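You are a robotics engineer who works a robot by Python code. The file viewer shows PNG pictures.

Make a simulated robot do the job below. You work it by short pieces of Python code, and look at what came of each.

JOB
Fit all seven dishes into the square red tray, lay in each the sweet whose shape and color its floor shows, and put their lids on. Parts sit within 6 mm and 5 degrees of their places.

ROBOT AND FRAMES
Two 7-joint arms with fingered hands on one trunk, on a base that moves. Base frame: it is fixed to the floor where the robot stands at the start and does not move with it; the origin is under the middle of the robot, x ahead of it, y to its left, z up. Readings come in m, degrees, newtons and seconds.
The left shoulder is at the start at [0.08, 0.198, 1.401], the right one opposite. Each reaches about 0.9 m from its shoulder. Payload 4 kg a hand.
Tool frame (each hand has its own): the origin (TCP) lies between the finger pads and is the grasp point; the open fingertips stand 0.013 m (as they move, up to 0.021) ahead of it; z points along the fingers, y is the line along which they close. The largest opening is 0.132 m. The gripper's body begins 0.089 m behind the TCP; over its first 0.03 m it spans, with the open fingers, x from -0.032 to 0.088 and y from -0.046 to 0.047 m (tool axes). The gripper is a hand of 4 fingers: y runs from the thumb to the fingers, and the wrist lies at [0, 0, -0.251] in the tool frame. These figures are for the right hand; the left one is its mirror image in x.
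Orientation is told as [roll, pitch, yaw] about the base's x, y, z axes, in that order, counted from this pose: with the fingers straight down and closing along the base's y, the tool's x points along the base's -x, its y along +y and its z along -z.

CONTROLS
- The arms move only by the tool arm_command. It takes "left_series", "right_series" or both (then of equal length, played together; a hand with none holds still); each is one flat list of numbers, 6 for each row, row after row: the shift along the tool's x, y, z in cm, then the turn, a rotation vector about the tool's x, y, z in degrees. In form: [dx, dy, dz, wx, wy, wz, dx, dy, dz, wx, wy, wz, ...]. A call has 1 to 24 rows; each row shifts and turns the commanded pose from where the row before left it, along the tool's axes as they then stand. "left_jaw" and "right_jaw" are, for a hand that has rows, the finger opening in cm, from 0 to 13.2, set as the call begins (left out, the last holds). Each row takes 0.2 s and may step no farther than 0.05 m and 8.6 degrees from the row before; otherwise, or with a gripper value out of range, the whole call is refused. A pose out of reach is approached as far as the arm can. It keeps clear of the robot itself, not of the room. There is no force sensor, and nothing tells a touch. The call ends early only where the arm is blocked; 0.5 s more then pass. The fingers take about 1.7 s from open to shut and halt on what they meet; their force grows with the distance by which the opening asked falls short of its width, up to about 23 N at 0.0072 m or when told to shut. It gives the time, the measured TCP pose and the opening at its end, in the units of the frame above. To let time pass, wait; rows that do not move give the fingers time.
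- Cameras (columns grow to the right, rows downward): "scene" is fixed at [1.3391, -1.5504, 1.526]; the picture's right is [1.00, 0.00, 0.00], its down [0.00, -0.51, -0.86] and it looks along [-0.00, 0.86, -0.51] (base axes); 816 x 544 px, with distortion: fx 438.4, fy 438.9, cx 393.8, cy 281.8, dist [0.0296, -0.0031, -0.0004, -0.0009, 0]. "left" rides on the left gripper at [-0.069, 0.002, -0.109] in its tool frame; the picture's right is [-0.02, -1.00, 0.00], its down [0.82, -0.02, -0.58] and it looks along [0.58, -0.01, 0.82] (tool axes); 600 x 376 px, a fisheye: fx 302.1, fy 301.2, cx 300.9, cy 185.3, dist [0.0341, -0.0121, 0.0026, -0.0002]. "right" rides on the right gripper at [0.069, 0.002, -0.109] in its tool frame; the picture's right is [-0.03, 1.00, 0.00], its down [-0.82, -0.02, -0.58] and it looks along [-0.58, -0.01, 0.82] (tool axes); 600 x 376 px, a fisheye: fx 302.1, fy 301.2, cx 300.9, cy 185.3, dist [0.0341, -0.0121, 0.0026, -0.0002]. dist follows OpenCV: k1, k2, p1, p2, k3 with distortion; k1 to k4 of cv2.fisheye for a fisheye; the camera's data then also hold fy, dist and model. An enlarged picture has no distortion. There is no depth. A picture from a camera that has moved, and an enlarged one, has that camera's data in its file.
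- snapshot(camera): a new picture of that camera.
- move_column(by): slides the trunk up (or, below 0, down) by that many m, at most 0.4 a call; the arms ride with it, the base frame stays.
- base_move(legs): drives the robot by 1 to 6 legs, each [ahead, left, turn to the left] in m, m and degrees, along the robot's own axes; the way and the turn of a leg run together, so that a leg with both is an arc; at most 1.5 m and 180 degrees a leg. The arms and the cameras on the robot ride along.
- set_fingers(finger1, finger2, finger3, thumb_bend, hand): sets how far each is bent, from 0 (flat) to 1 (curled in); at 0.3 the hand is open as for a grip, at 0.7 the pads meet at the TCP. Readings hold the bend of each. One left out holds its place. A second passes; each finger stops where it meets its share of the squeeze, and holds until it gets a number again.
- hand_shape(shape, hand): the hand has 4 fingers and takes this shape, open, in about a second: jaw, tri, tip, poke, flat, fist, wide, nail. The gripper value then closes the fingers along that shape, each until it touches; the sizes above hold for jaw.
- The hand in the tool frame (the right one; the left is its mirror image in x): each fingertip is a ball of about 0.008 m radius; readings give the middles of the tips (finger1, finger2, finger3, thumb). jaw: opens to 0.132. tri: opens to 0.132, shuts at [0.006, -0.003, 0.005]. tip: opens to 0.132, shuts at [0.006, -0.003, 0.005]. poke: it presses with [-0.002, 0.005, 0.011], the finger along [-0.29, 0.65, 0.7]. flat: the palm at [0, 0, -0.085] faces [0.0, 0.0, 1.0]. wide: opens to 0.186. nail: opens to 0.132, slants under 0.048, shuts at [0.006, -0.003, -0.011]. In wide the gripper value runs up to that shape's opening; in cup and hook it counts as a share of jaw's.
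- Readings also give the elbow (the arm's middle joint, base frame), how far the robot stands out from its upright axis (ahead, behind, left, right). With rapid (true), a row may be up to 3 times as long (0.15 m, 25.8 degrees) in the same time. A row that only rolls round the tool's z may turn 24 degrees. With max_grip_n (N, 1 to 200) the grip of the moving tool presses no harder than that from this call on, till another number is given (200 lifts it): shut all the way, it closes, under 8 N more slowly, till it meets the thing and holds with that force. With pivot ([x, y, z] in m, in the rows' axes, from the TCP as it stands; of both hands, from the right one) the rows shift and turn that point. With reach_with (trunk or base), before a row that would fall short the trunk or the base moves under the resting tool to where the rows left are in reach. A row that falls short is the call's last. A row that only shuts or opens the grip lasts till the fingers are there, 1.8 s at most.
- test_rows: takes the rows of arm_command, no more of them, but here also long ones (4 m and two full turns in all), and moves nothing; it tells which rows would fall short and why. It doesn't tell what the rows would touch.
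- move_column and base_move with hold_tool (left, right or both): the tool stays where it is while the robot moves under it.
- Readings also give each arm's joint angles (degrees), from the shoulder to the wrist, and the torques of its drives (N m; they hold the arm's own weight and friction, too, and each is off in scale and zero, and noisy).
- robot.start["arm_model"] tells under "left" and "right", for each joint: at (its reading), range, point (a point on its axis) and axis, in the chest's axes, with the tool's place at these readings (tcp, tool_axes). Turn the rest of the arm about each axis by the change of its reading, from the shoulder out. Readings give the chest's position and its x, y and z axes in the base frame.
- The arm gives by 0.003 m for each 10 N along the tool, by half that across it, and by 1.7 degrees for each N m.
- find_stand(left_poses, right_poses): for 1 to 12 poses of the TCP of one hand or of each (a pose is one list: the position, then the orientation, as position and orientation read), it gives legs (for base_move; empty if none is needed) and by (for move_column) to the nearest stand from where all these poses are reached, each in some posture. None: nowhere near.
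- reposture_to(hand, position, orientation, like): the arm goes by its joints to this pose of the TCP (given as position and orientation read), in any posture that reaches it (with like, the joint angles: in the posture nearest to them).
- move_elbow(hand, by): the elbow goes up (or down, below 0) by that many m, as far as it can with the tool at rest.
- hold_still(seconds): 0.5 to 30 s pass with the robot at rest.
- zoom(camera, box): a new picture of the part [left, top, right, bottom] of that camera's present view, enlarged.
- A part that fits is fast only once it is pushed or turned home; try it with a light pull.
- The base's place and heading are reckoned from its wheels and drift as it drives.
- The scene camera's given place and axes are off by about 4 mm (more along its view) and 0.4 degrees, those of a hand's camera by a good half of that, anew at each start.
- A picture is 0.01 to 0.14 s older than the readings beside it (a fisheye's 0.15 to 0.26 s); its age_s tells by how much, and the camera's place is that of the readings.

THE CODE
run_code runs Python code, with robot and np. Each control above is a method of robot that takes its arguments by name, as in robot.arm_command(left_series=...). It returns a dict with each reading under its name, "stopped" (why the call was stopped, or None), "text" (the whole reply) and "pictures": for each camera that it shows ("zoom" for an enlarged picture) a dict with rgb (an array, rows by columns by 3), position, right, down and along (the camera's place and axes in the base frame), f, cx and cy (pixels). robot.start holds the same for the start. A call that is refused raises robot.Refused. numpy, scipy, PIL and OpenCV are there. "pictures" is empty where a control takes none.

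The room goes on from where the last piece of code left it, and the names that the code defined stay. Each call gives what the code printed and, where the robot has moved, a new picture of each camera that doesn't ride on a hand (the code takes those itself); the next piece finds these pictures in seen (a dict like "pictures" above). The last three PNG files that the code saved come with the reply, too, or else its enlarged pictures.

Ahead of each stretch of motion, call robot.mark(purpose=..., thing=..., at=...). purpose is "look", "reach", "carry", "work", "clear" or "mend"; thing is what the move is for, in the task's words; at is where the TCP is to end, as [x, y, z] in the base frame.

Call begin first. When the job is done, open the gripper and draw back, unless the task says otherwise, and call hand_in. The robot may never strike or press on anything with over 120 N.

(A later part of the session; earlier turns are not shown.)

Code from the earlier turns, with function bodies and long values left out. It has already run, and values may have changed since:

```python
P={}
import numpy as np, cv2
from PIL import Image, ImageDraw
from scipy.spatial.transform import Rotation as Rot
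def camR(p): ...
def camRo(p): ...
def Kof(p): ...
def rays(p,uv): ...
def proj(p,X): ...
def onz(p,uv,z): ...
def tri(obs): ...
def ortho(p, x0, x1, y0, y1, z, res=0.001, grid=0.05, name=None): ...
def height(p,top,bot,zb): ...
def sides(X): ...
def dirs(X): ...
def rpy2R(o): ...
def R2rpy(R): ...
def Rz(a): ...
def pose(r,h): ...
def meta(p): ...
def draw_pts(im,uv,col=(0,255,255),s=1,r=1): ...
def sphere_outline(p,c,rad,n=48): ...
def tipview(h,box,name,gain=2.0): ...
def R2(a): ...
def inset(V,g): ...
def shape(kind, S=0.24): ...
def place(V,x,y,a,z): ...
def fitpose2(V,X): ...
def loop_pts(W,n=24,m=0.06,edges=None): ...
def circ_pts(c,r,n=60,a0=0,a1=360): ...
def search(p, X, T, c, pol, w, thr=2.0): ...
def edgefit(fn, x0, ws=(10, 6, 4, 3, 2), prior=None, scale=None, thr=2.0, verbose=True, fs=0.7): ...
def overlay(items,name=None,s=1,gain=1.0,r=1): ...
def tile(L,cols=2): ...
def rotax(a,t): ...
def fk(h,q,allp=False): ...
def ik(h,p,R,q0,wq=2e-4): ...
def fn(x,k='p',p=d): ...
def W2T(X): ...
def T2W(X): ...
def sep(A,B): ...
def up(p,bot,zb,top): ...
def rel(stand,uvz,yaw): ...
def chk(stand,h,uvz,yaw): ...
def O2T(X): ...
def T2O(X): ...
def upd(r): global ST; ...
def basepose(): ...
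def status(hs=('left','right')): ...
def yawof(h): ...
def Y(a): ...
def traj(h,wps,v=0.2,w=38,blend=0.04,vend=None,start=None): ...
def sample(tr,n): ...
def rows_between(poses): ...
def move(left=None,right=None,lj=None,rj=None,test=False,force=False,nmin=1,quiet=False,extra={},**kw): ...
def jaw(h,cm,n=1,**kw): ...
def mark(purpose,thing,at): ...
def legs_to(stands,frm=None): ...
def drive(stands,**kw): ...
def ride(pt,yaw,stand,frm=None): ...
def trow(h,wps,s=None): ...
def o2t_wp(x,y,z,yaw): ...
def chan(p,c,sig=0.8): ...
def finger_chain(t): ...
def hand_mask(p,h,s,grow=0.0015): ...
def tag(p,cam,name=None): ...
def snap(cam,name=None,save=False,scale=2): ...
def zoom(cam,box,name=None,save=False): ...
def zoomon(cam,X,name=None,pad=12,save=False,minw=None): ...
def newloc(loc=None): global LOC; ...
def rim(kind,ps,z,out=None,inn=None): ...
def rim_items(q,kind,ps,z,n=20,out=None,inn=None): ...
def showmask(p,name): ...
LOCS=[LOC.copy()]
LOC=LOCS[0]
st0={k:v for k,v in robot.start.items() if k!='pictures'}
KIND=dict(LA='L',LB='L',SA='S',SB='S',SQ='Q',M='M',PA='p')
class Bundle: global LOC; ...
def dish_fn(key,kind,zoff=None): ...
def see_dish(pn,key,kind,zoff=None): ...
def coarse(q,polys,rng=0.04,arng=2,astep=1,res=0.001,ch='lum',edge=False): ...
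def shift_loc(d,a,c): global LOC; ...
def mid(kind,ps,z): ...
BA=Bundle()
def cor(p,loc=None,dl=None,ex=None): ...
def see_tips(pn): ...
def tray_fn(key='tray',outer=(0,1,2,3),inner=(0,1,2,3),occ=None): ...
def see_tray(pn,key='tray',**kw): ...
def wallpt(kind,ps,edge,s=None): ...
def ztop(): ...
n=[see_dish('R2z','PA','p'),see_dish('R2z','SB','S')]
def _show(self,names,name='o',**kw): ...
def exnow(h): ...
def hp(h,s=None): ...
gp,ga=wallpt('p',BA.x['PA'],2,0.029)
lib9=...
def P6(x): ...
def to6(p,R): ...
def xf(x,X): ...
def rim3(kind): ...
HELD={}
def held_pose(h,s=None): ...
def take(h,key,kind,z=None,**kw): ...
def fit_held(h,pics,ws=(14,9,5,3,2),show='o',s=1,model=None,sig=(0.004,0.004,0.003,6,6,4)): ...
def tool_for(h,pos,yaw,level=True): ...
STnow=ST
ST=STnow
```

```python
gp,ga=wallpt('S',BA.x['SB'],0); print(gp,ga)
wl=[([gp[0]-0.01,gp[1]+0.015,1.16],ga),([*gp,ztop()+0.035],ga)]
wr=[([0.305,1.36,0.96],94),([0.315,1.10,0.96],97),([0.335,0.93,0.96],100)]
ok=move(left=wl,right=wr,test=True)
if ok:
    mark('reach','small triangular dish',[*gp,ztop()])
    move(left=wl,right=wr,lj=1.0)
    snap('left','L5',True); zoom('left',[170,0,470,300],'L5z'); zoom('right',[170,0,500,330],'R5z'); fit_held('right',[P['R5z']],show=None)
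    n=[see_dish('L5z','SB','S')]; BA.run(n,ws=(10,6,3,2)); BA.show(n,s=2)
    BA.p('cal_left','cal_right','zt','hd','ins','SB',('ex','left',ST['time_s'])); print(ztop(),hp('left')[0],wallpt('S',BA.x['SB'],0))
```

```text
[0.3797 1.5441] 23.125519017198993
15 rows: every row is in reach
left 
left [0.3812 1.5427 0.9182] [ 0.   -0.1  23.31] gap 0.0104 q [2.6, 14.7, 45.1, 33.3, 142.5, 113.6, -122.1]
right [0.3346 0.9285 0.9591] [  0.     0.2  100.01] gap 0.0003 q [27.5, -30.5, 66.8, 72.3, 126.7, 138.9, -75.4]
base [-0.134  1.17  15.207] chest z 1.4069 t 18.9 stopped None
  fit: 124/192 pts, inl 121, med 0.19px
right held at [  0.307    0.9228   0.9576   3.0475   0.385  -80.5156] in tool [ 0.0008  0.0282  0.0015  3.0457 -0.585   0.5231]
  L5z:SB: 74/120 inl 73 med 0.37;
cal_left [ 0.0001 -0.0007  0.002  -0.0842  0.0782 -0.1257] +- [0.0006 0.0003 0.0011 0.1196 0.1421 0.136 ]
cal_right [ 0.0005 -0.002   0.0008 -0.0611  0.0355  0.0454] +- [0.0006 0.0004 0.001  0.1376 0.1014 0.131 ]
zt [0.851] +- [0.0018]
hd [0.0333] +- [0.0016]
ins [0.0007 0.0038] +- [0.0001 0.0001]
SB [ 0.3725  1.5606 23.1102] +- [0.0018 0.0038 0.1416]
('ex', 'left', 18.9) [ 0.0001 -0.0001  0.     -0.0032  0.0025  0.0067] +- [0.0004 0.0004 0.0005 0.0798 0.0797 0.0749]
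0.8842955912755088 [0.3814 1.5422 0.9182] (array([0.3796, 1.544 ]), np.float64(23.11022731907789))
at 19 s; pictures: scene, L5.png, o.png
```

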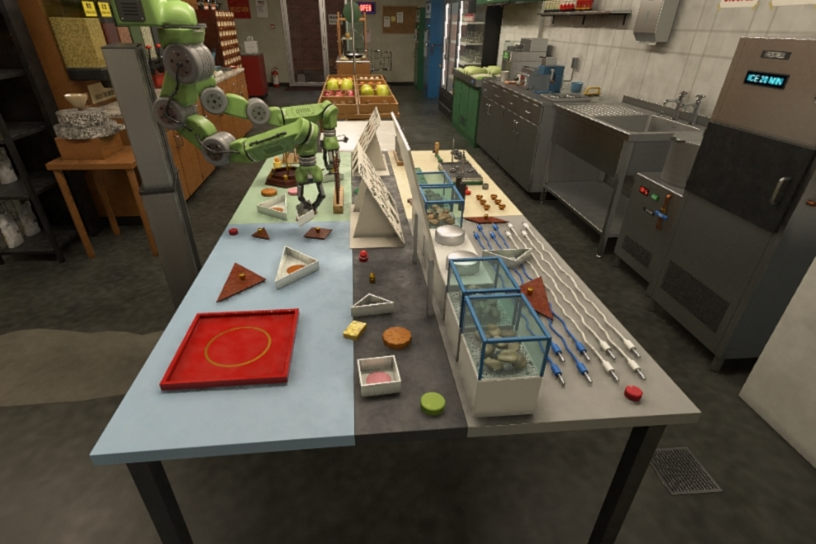

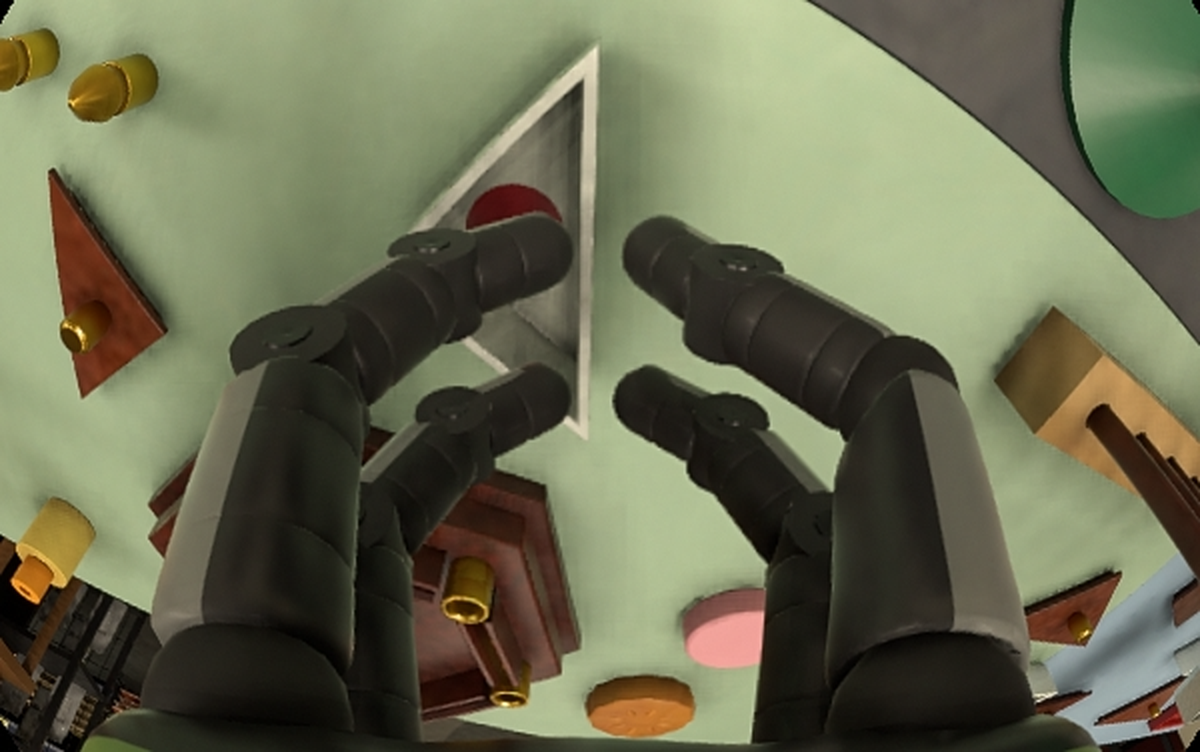

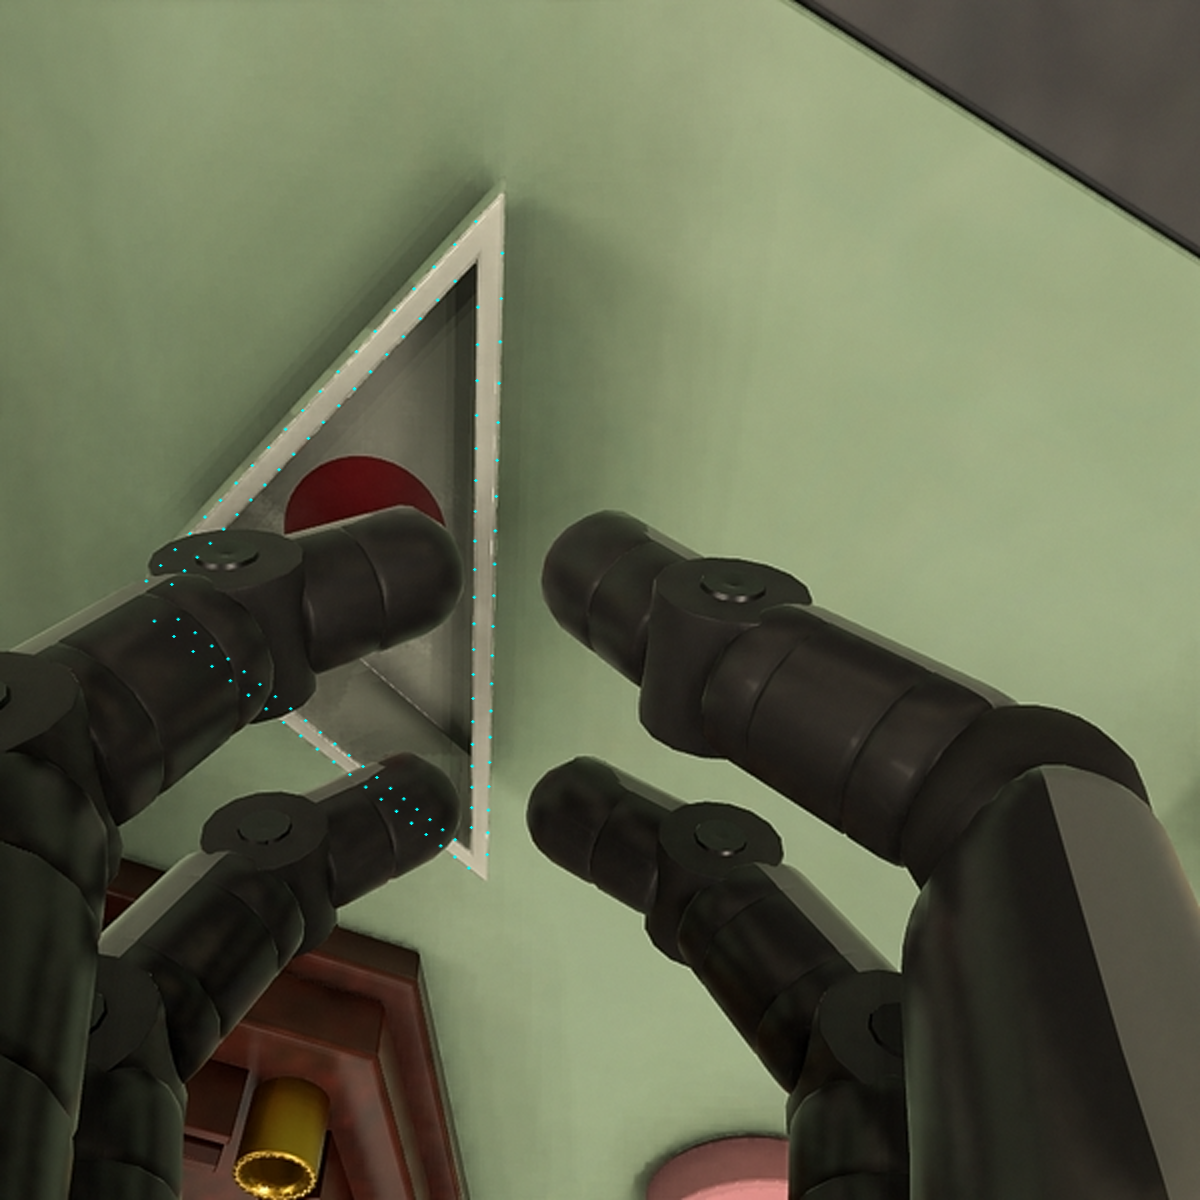

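```python
Image.fromarray(np.hstack([P['R4z']['rgb'],P['R5z']['rgb']])).save('cmp.png')
print(ST['right_fingertips'],ST['right_bend'])
zoomon('scene',[hp('right')[0]],'S5z',save=True)
fit_held('right',[P['R5z'],P['S5z']],ws=(6,4,3,2),show='o');
```

```text
[[0.0176, 0.0072, 0.0047], [-0.0174, 0.0062, 0.0049], [-0.0182, -0.0057, 0.0043], [0.0178, -0.0061, 0.004]] [0.71, 0.71, 0.71, 0.71]
  fit: 277/384 pts, inl 270, med 0.28px
right held at [  0.3068   0.9226   0.9574   3.2606   0.2004 -80.4478] in tool [ 0.0006  0.0283  0.0017  3.259  -0.4004  0.4397]
at 19 s; pictures: cmp.png, S5z.png, o.png
```

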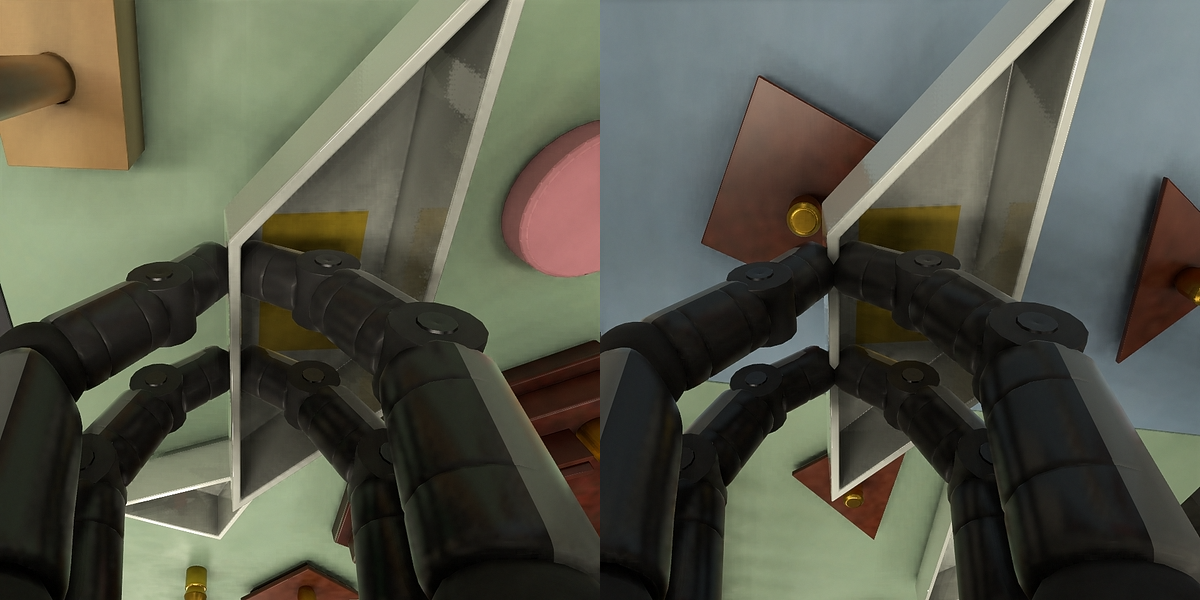

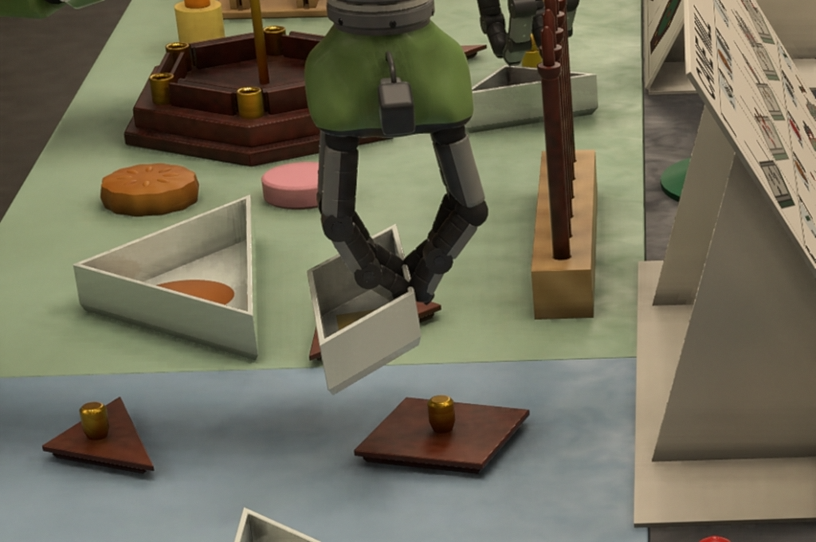

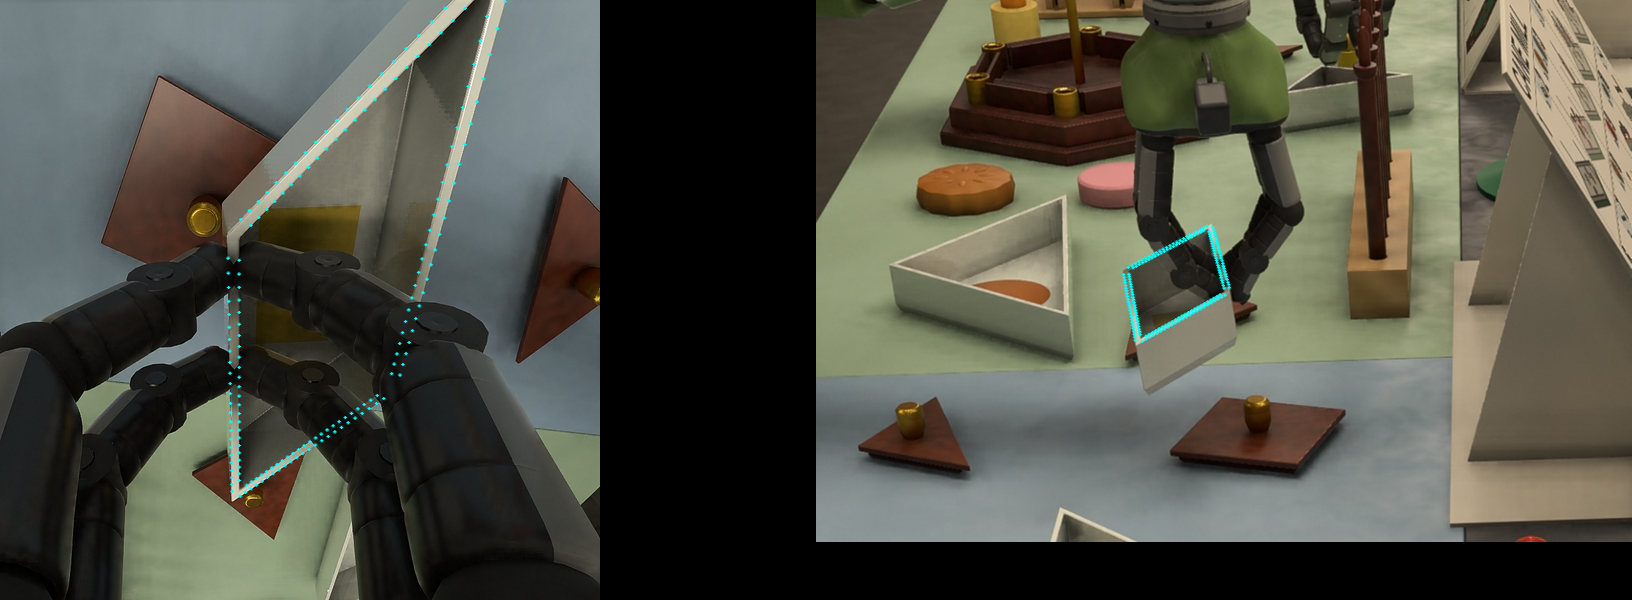

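```python
w=[([0.28,0.925,0.935],97),([0.272,0.925,0.892],95)]
if move(right=w,test=True,v=0.15):
    mark('mend','parallelogram dish',w[-1][0])
    move(right=w,v=0.15)
    print(ST['right_fingertips'],ST['right_bend'])
    zoom('right',[170,0,500,330],'R6z'); zoomon('scene',[hp('right')[0]],'S6z'); fit_held('right',[P['R6z'],P['S6z']],show='o')
```

```text
5 rows: every row is in reach
right 
right [0.2717 0.9263 0.8921] [ 0.    0.   94.99] gap 0.0003 q [30.8, -38.6, 55.4, 84.2, 135.6, 126.0, -64.9]
base [-0.134  1.17  15.192] chest z 1.4039 t 20.3 stopped None
[[0.0176, 0.0072, 0.0047], [-0.0174, 0.0062, 0.0049], [-0.0182, -0.0057, 0.0043], [0.0178, -0.0061, 0.004]] [0.71, 0.71, 0.71, 0.71]
  fit: 287/384 pts, inl 258, med 0.41px
right held at [  0.2437   0.9237   0.8902   2.5141   0.4929 -85.4016] in tool [ 0.0002  0.0281  0.0019  2.5141 -0.4929  0.3935]
at 20 s; pictures: scene, o.png
```

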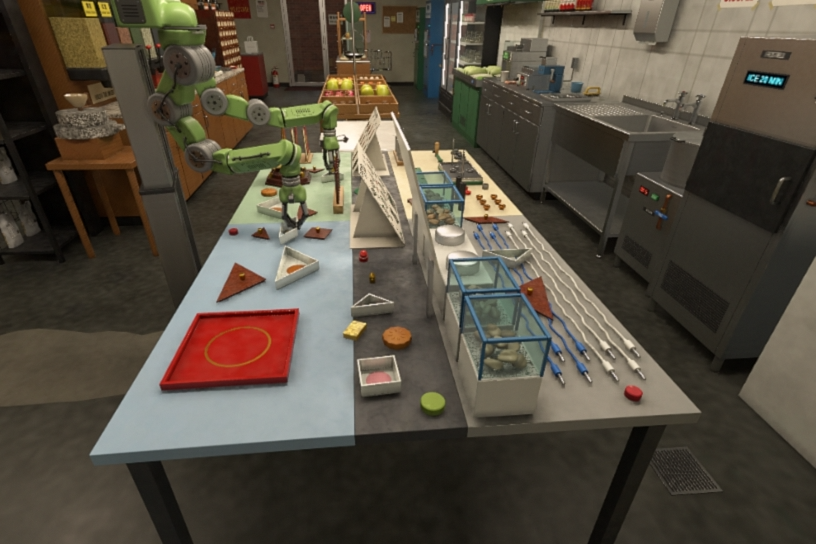

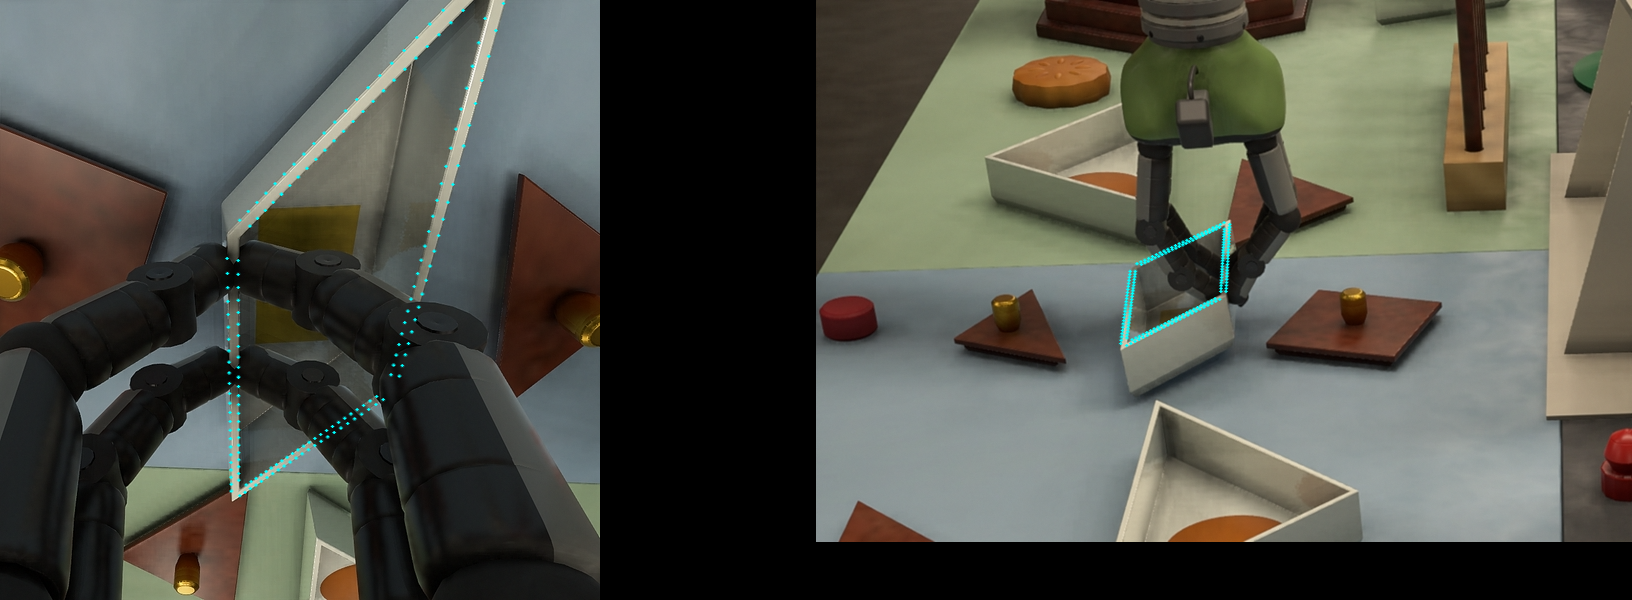

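```python
gp,ga=wallpt('S',BA.x['SB'],0); nout=R2(ga)@[0,-1]; gp=gp+nout*0.001
mark('reach','small triangular dish',[*gp,ztop()])
move(left=[([*gp,ztop()-0.001],ga)],v=0.08)
jaw('left',0); print(ST['left_fingertips'])
take('left','SB','S'); zoom('left',[150,0,450,300],'L7z'); fit_held('left',[P['L7z']],show=None)
mark('carry','small triangular dish',[*gp,ztop()+0.02])
move(left=[([*gp,ztop()+0.02],ga)],v=0.08); print(ST['left_fingertips'],ST['right_fingertips'])
zoom('left',[150,0,450,300],'L8z'); fit_held('left',[P['L8z']],show='o1')
zoom('right',[170,0,500,330],'R8z'); fit_held('right',[P['R8z']],show='o2');
```

```text
left [0.3801 1.544  0.8839] [ 0.   -0.1  23.29] gap 0.0104 q [2.9, 17.0, 38.7, 33.5, 145.4, 108.0, -119.5]
base [-0.134  1.17  15.192] chest z 1.4039 t 22.2 stopped None
left gap 0.0 bend [0.71, 0.7, 0.7, 0.7] None
[[-0.0176, 0.0067, 0.005], [0.019, 0.0068, 0.0057], [0.0183, -0.0065, 0.0048], [-0.0185, -0.0077, 0.0053]]
  fit: 66/144 pts, inl 59, med 0.28px
left held at [ 0.3724  1.5607  0.886  -1.5971 -2.298  23.3062] in tool [  0.0002   0.0183  -0.0023  -1.5971   2.298  179.9856]
left [0.379  1.5423 0.9047] [ 0.2   0.   22.79] gap 0.0005 q [2.7, 15.1, 42.7, 34.4, 143.2, 112.4, -122.1]
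base [-0.134  1.17  15.192] chest z 1.4039 t 24.1 stopped None
[[-0.0168, 0.0076, 0.0039], [0.018, 0.0053, 0.0039], [0.0181, -0.0057, 0.0034], [-0.0186, -0.0063, 0.004]] [[0.0176, 0.0072, 0.0047], [-0.0174, 0.0062, 0.0049], [-0.0182, -0.0057, 0.0043], [0.0178, -0.0061, 0.004]]
  fit: 66/144 pts, inl 53, med 0.41px
left held at [ 0.3716  1.559   0.908  -1.6294 -1.8412 22.759 ] in tool [   0.0003    0.0182   -0.0032   -1.8295    1.8413 -179.9736]
  fit: 125/192 pts, inl 121, med 0.15px
right held at [  0.2428   0.9228   0.892    3.425    0.3313 -85.4454] in tool [ 0.0006  0.0282  0.0016  3.425  -0.3313  0.4372]
at 24 s; pictures: scene, o1.png, o2.png
```

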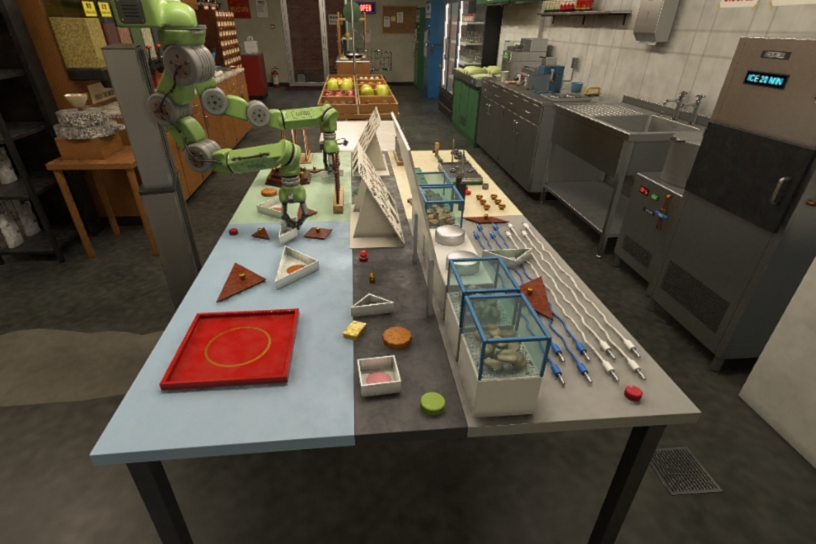

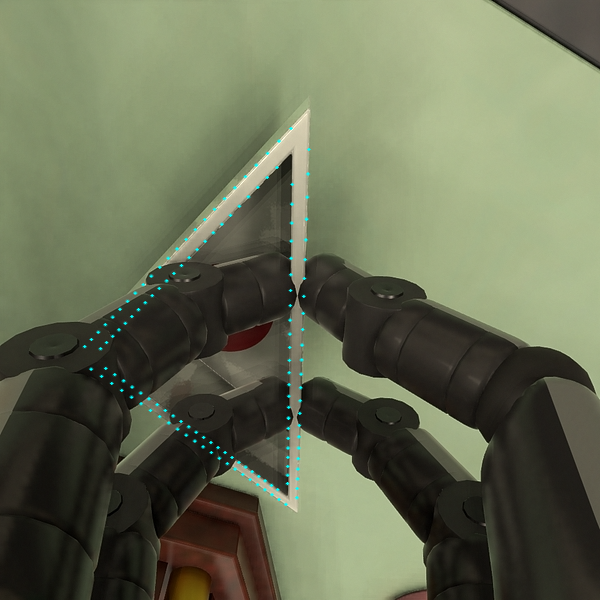

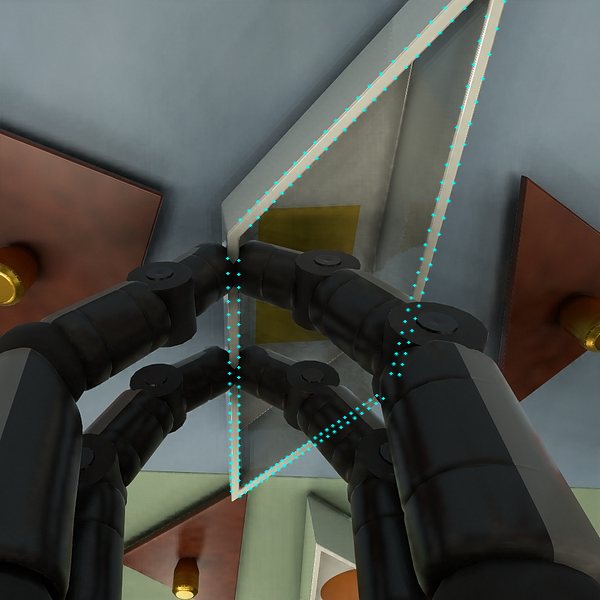

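```python
wl=[([0.37,1.535,0.945],30),([0.295,1.41,0.95],105)]
wr=[([0.28,0.925,0.93],97),([0.335,0.925,0.945],105)]
if move(left=wl,right=wr,test=True,v=0.15):
    mark('carry','small triangular dish and parallelogram dish',[0.25,0.57,0.95])
    move(left=wl,right=wr,v=0.15)
    zoom('left',[150,0,450,300],'L9z'); fit_held('left',[P['L9z']],show=None)
    zoom('right',[170,0,500,330],'R9z'); fit_held('right',[P['R9z']],show=None)
    if HELD['left']['rel'][0][2]<0.0025 and HELD['right']['rel'][0][2]<0.003:
        drive([(-0.22,0.46,0)]); newloc()
        zoom('left',[150,0,450,300],'L10z'); fit_held('left',[P['L10z']],show=None)
        zoom('right',[170,0,500,330],'R10z'); fit_held('right',[P['R10z']],show=None)
        snap('left','L10',True);snap('right','R10',True)
```

```text
13 rows: every row is in reach
left 
left [0.2955 1.4105 0.9516] [  0.     0.3  104.99] gap 0.0005 q [-11.2, -12.7, 55.2, 66.2, 127.1, 139.1, -42.2]
right [0.335  0.9247 0.9441] [ -0.3    0.   104.79] gap 0.0003 q [28.2, -29.2, 64.3, 72.1, 128.8, 136.3, -78.8]
base [-0.134  1.17  15.192] chest z 1.4031 t 27.2 stopped None
  fit: 58/144 pts, inl 51, med 0.26px
left held at [  0.2784   1.4038   0.9503   1.9437   3.2946 105.363 ] in tool [  0.0021   0.0183   0.0013   1.9418  -2.9947 179.6289]
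  fit: 122/192 pts, inl 120, med 0.18px
right held at [  0.3078   0.917    0.9421   3.7787   0.5434 -75.7116] in tool [ 0.0006  0.0282  0.0019  3.4787 -0.5408  0.5063]
legs [[-0.1796, -0.6944, -15.19]]
left [0.2652 0.5763 0.9507] [ 0.1   0.2  90.09] gap 0.0004 q [-11.1, -12.6, 55.1, 66.1, 127.2, 139.0, -42.3]
right [0.1804 0.0968 0.9432] [-0.   -0.1  90.09] gap 0.0003 q [28.0, -29.1, 64.5, 71.8, 128.6, 136.6, -79.2]
base [-0.208  0.458  0.292] chest z 1.4028 t 31.2 stopped None
  fit: 61/144 pts, inl 56, med 0.28px
left held at [ 0.247   0.5756  0.9525 -1.8545 -0.2256 90.28  ] in tool [  0.0007   0.0182  -0.0018  -1.9551   0.4253 179.8112]
  fit: 125/192 pts, inl 116, med 0.16px
right held at [  0.1524   0.0965   0.9415   3.6485   0.2926 -90.2882] in tool [ 0.0003  0.028   0.0017  3.6492 -0.1926  0.38  ]
at 31 s; pictures: scene, L10.png, R10.png
```

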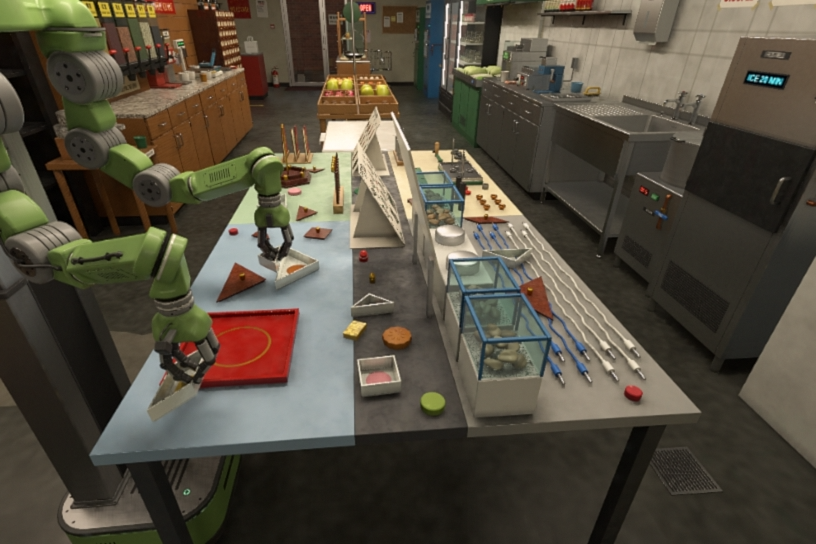

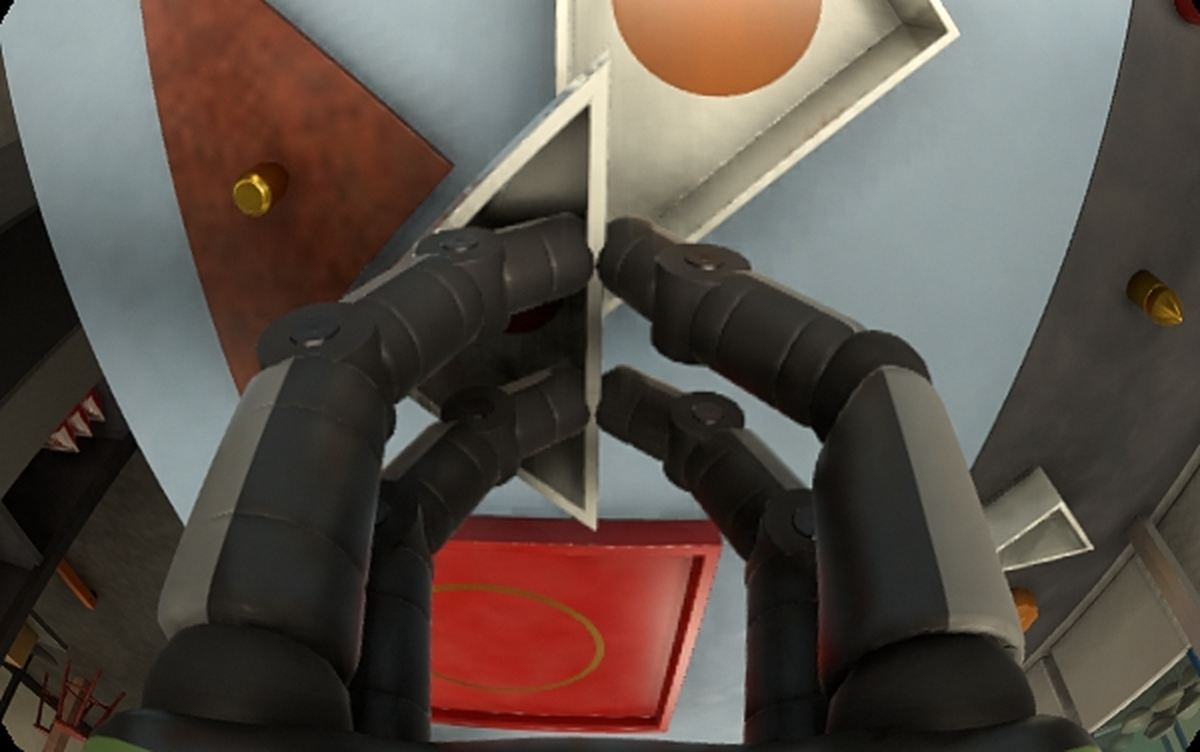

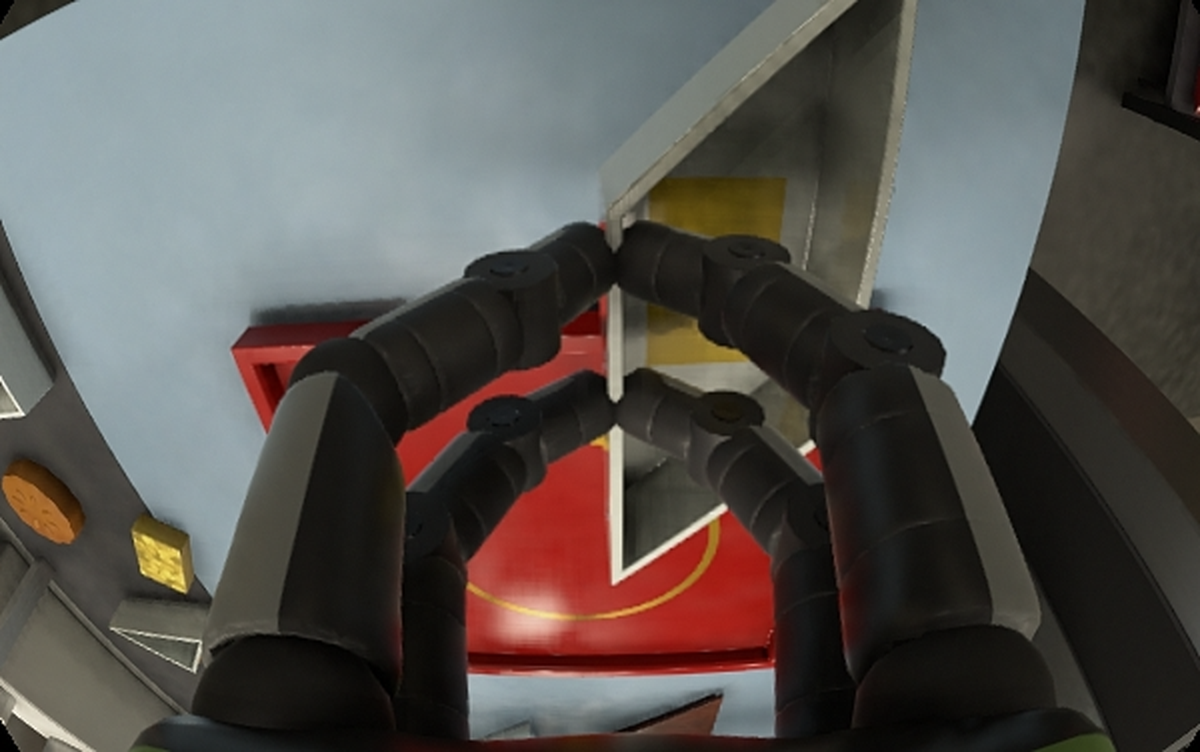

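```python
lib10=r'''
def fill_sphere(m,q,c,r):
    if np.linalg.norm(c-q['position'])<r*1.05: return
    O=sphere_outline(q,c,r,20)
    if np.min((O-q['position'])@np.array(q['along']))<0.004: return
    cv2.fillConvexPoly(m,np.clip(proj(q,O),-9000,9000).astype(np.int32),1)
def fill_hull(m,q,X,grow=3):
    X=X[((X-q['position'])@np.array(q['along']))>0.005]
    if len(X)<3: return
    H=cv2.convexHull(np.clip(proj(q,X),-9000,9000).astype(np.int32)); cv2.fillConvexPoly(m,H,1); cv2.polylines(m,[H],True,1,2*grow)
def prism(V,x6,h,up=0):
    A=loop_pts(place(V,0,0,0,0),8,0)[0]; return xf(x6,np.vstack([A+[0,0,up],A-[0,0,h]]))
def robot_mask(p,skip=None):
    """all of the robot, and what it holds (but the part in hand skip), as seen in p"""
    q=BA.pic(p); s=p['st']; m=np.zeros(p['rgb'].shape[:2],np.uint8)
    for h in ('left','right'):
        tp,tR=hp(h,s)
        if p['cam']!=h:
            for t in s[h+'_fingertips']:
                ch=finger_chain(t); rad=[0.0095,0.012,0.014,0.014]
                for i in range(3):
                    for f in np.linspace(0,1,8): fill_sphere(m,q,tp+tR@(ch[i]*(1-f)+ch[i+1]*f),rad[i]*(1-f)+rad[i+1]*f)
            sx=1 if h=='right' else -1
            fill_hull(m,q,np.array([[x,y,z] for x in (-.038,.038) for y in (-.052,.052) for z in (-.088,-.15)])@tR.T+tp)
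            fill_hull(m,q,np.array([[x*sx,y,z] for x in (.03,.09) for y in (-.014,.016) for z in (-.1,-.14)])@tR.T+tp)
            for z in np.linspace(-0.16,-0.26,6): fill_sphere(m,q,tp+tR@[0,0,z],0.045 if z>-0.2 else 0.06)
            pts=fk(h,s[h+'_joint angles'],True)[2]; C=np.array(s['chest axes']).T; pts=O2T(pts@C.T+s['chest position'])
            for i in (1,2,3,4):
                for f in np.linspace(0,1,6): fill_sphere(m,q,pts[i]*(1-f)+pts[i+1]*f,0.07 if i<3 else 0.055)
        if h in HELD and h!=skip:
            H_=HELD[h]; V=H_.get('V'); V=shape(H_['kind']) if V is None else V
            fill_hull(m,q,prism(V,held_pose(h,s),H_.get('h',0.033),0.001),5)
    m=m>0
    if '_mask0' not in p: p['_mask0']=p.get('_mask',np.zeros_like(m))
    return m|p['_mask0']
def masked(pn,skip=None,extra=()):
    p=P[pn]; m=robot_mask(p,skip).astype(np.uint8); q=BA.pic(p)
    for X in extra: fill_hull(m,q,X,3)
    p2=dict(p); p2['_mask']=m>0; return p2
def see_static(pn,keys,extra=()):
    p=masked(pn,extra=extra); out=[]
    for k in keys:
        if k=='tray':
            P['_t']=p; n=see_tray('_t'); BA.obs[f'{pn}:tray']=BA.obs.pop(n); out.append(f'{pn}:tray')
        elif k=='ring':
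            BA.see(f'{pn}:ring',p,['tray','zt','trd','ring'],lambda x,q:[(*circ_pts([*x['tray'][:2],x['zt'][0]+x['trd'][3]],x['ring'][i],70),'yel',pol) for i,pol in ((0,-1),(1,1))]); out.append(f'{pn}:ring')
        else:
            zo='trfl' if k in INTRAY else None
            def fn(x,q,k=k,zo=zo):
                A,B=rim(KIND[k],x[k],x['zt'][0]+x['hd'][0]+(x['trd'][3] if zo else 0),*x['ins']); return [(*loop_pts(A,20),'lum',1),(*loop_pts(B,20),'lum',-1)]
            BA.see(f'{pn}:{k}',p,[k,'zt','hd','ins']+(['trd'] if zo else []),fn); out.append(f'{pn}:{k}')
    return out
def see_held(h,pns):
    k=('held',h,ST['time_s']); kind=HELD[h]['kind']
    if k not in BA.x: BA.add(k,held_pose(h),[0.01,0.01,0.01,4,4,4])
    def fn(x,q):
        V=shape(kind); A,B=[xf(x[k],place(inset(V,i),0,0,0,0)) for i in x['ins']]; return [(*loop_pts(A,24),'lum',1),(*loop_pts(B,24),'lum',-1)]
    for pn in pns: BA.see(f'{pn}:held{h}',masked(pn,skip=h),[k,'ins'],fn)
    return [f'{pn}:held{h}' for pn in pns]
def sync_held(h):
    x=BA.x[('held',h,ST['time_s'])]; tp,tR=hp(h); p,R=P6(x); HELD[h]['rel']=(tR.T@(p-tp),tR.T@R)
    print(h,'held at',x.round(4),'in tool',to6(HELD[h]['rel'][0],HELD[h]['rel'][1]@np.diag([1,-1,-1])).round(4))
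def traybox(z=0.87): return place(shape('T',0.265),*BA.x['tray'],z)
'''
open('lib.py','a').write(lib10); exec(lib10)
INTRAY=set()
print(ST['robot x, y, heading'],LOC)
zoom('left',[250,0,490,170],'L10a'); zoom('left',[200,230,380,376],'L10b'); zoom('right',[100,140,410,350],'R10b')
zoomon('scene',np.vstack([traybox(),[hp('right')[0]-[0.05,0.1,0.03]]]),'S10a'); zoomon('scene',[hp('left')[0]],'S10b')
print(coarse(cor(masked('L10a')),[mid('L',BA.x['LA'],ztop())]))
BA.add('ring',[0.072,0.076],0.004)
q=BA.pic(P['s_g']); X=onz(q,[(271,306),(283,306),(613,250),(624,250)],0.856); print(np.linalg.norm(X[:,:2]-BA.x['tray'][:2],axis=1))
it=[]
for pn in ('L10a','L10b','R10b','S10a','S10b'):
    q=BA.pic(P[pn]); it+=[(q,*loop_pts(place(shape('T',0.2623),*BA.x['tray'],0.868))),(q,*circ_pts([0.197,0.2853,0.856],0.076))]+rim_items(q,'L',BA.x['LA'],ztop())
    for h in HELD: it.append((q,*loop_pts(xf(held_pose(h),rim3(HELD[h]['kind'])[0]))))
overlay(it,'o');
```

```text
[0.5561, -0.5829, 5.3] [ 0.8036 -1.0209  5.0081]
(array([ 0.003, -0.007]), np.float64(-1.0), array([0.2893, 0.6545]), np.float32(8.333333))
[0.0748 0.0698 0.0702 0.075 ]
at 31 s; pictures: o.png
```

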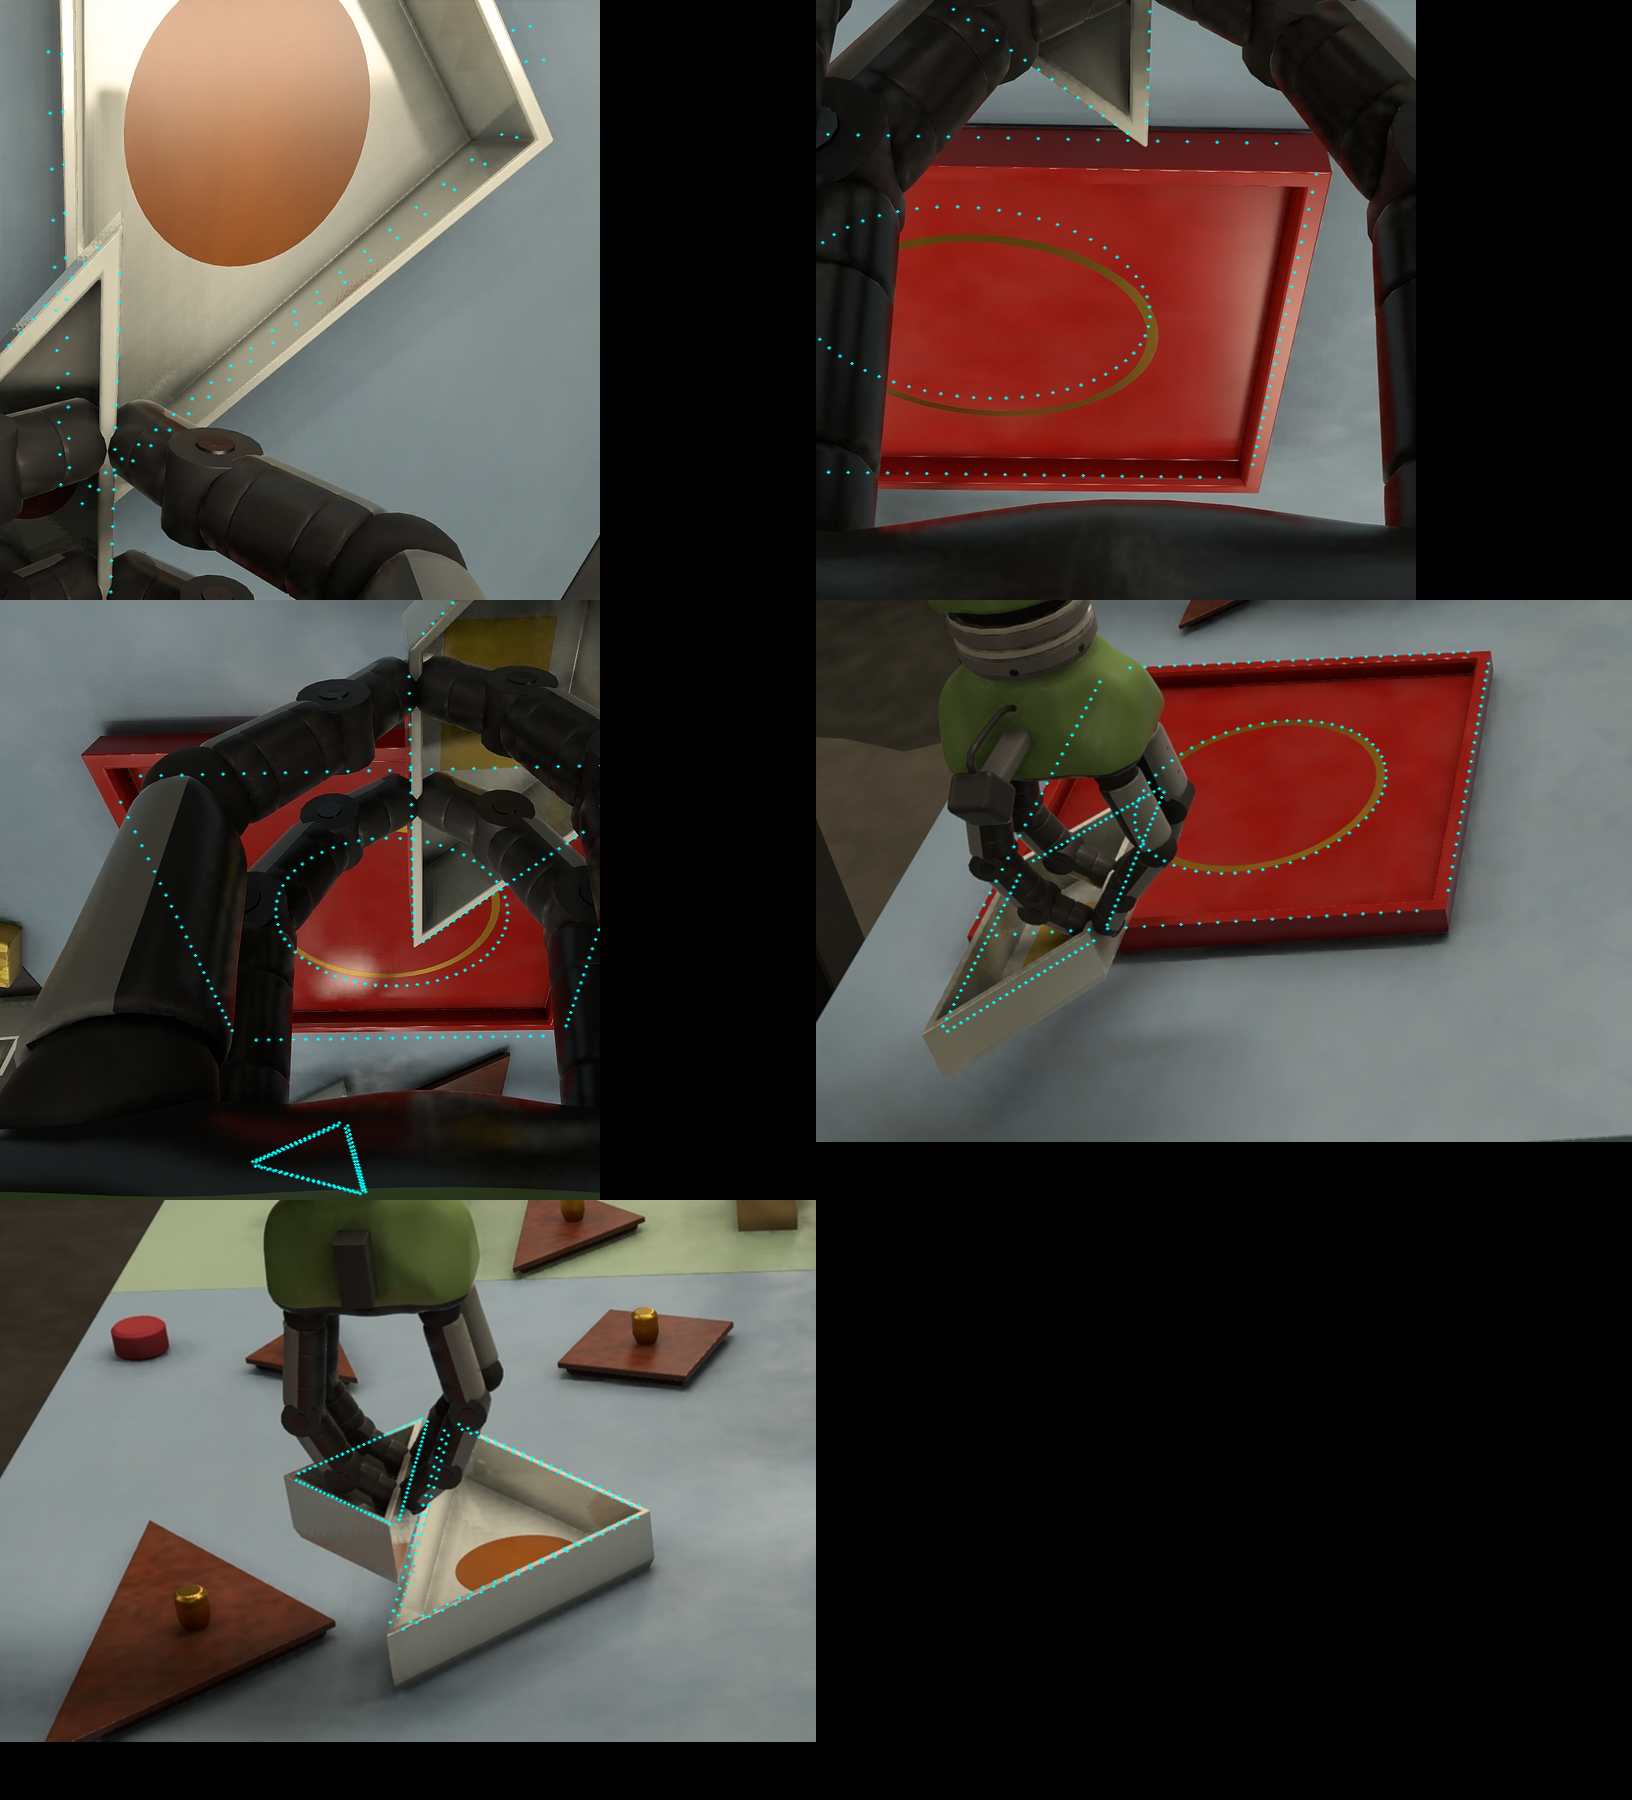

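```python
BA.add('ring',[0.070,0.075],0.003)
shift_loc(np.array([0.004,-0.008]),0,np.array([0.25,0.4]))
P['s_g']['st']=st0
_H=dict(HELD); HELD.clear(); BA.see('s_g:ring',P['s_g'],['tray','zt','trd','ring'],lambda x,q:[(*circ_pts([*x['tray'][:2],x['zt'][0]+x['trd'][3]],x['ring'][i],70),'yel',pol) for i,pol in ((0,-1),(1,1))]); HELD.update(_H)
BA.run(['s_g:ring'],ws=(5,3,2),free=['ring','trd'])
n=see_static('L10a',['LA'])+see_static('L10b',['ring','tray'])+see_static('R10b',['ring','tray'])
kl=('loc',len(LOCS)-1)
BA.run(n,ws=(14,9,6,4),free=[kl])
n+=see_held('left',['L10z','S10b'])+see_held('right',['R10z','S10a'])
BA.run(n,ws=(6,4,3,2))
BA.p('cal_left','cal_right','cal_scene','zt','hd','ins','trd','ring',kl,'LA','tray')
sync_held('left');sync_held('right'); status()
BA.show(n);
```

```text
s_g:ring: 140/140 inl 139 med 0.31;
  L10a:LA: 41/120 inl 26 med 0.75;  L10b:ring: 12/140 inl 2 med 1.77;  L10b:tray: 86/168 inl 63 med 0.61;  R10b:ring: 61/140 inl 30 med 1.04;  R10b:tray: 41/168 inl 34 med 0.39;
  L10a:LA: 42/120 inl 39 med 0.27;  L10b:ring: 8/140 inl 5 med 0.99;  L10b:tray: 86/168 inl 79 med 0.25;  R10b:ring: 60/140 inl 52 med 0.64;  R10b:tray: 41/168 inl 40 med 0.26;  L10z:heldleft: 60/144 inl 55 med 0.28;  S10b:heldleft: 17/144 inl 13 med 0.23;  R10z:heldright: 126/192 inl 116 med 0.18;  S10a:heldright: 35/192 inl 33 med 0.33;
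cal_left [-0.0001 -0.0006  0.0023 -0.1464  0.1904 -0.1703] +- [0.0005 0.0004 0.001  0.0882 0.0895 0.0986]
cal_right [ 0.0003 -0.0017  0.0008  0.0392  0.091  -0.0052] +- [0.0006 0.0004 0.001  0.1044 0.0798 0.0999]
cal_scene [ 0.0008 -0.0045  0.0021 -0.1873 -0.0899 -0.1127] +- [0.0013 0.0011 0.0017 0.025  0.0603 0.0486]
zt [0.8514] +- [0.0014]
hd [0.0324] +- [0.0012]
ins [0.0007 0.0038] +- [0.0001 0.0001]
trd [0.2622 0.2468 0.0172 0.0057] +- [0.0004 0.0005 0.0011 0.0011]
ring [0.0695 0.0758] +- [0.0002 0.0002]
('loc', 2) [ 0.813  -1.0332  5.463 ] +- [0.001  0.001  0.1126]
LA [  0.288    0.6569 -89.7401] +- [0.0005 0.0008 0.1057]
tray [0.197  0.2853 0.0475] +- [0.0003 0.0003 0.0297]
left held at [ 0.2431  0.5864  0.9524 -2.1858 -0.0939 89.8915] in tool [  0.0008   0.0183  -0.0016  -2.3017   0.335  179.7326]
right held at [  0.1449   0.1088   0.9417   4.0528   0.097  -90.6535] in tool [0.0002 0.0282 0.0017 4.0165 0.0049 0.2849]
left [0.2615 0.5871 0.9507] [ 0.11  0.24 89.62] gap 0.0004 q [-11.1, -12.6, 55.1, 66.1, 127.2, 139.0, -42.3]
right [0.1731 0.1088 0.9434] [-0.04 -0.1  89.63] gap 0.0003 q [28.0, -29.1, 64.5, 71.8, 128.6, 136.6, -79.2]
base [-0.213  0.473 -0.163] chest z 1.4028 t 31.2 stopped None
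at 31 s; pictures: none, as the robot has not moved
```

```python
L=BA.show(n,name=None); print([l.shape for l in L])
Image.fromarray(tile(L,3)).resize((1836,900)).save('o3.png')
```

```text
[(600, 600, 3), (600, 600, 3), (600, 600, 3), (600, 600, 3), (542, 816, 3), (600, 600, 3), (542, 816, 3)]
at 31 s; pictures: o3.png
```

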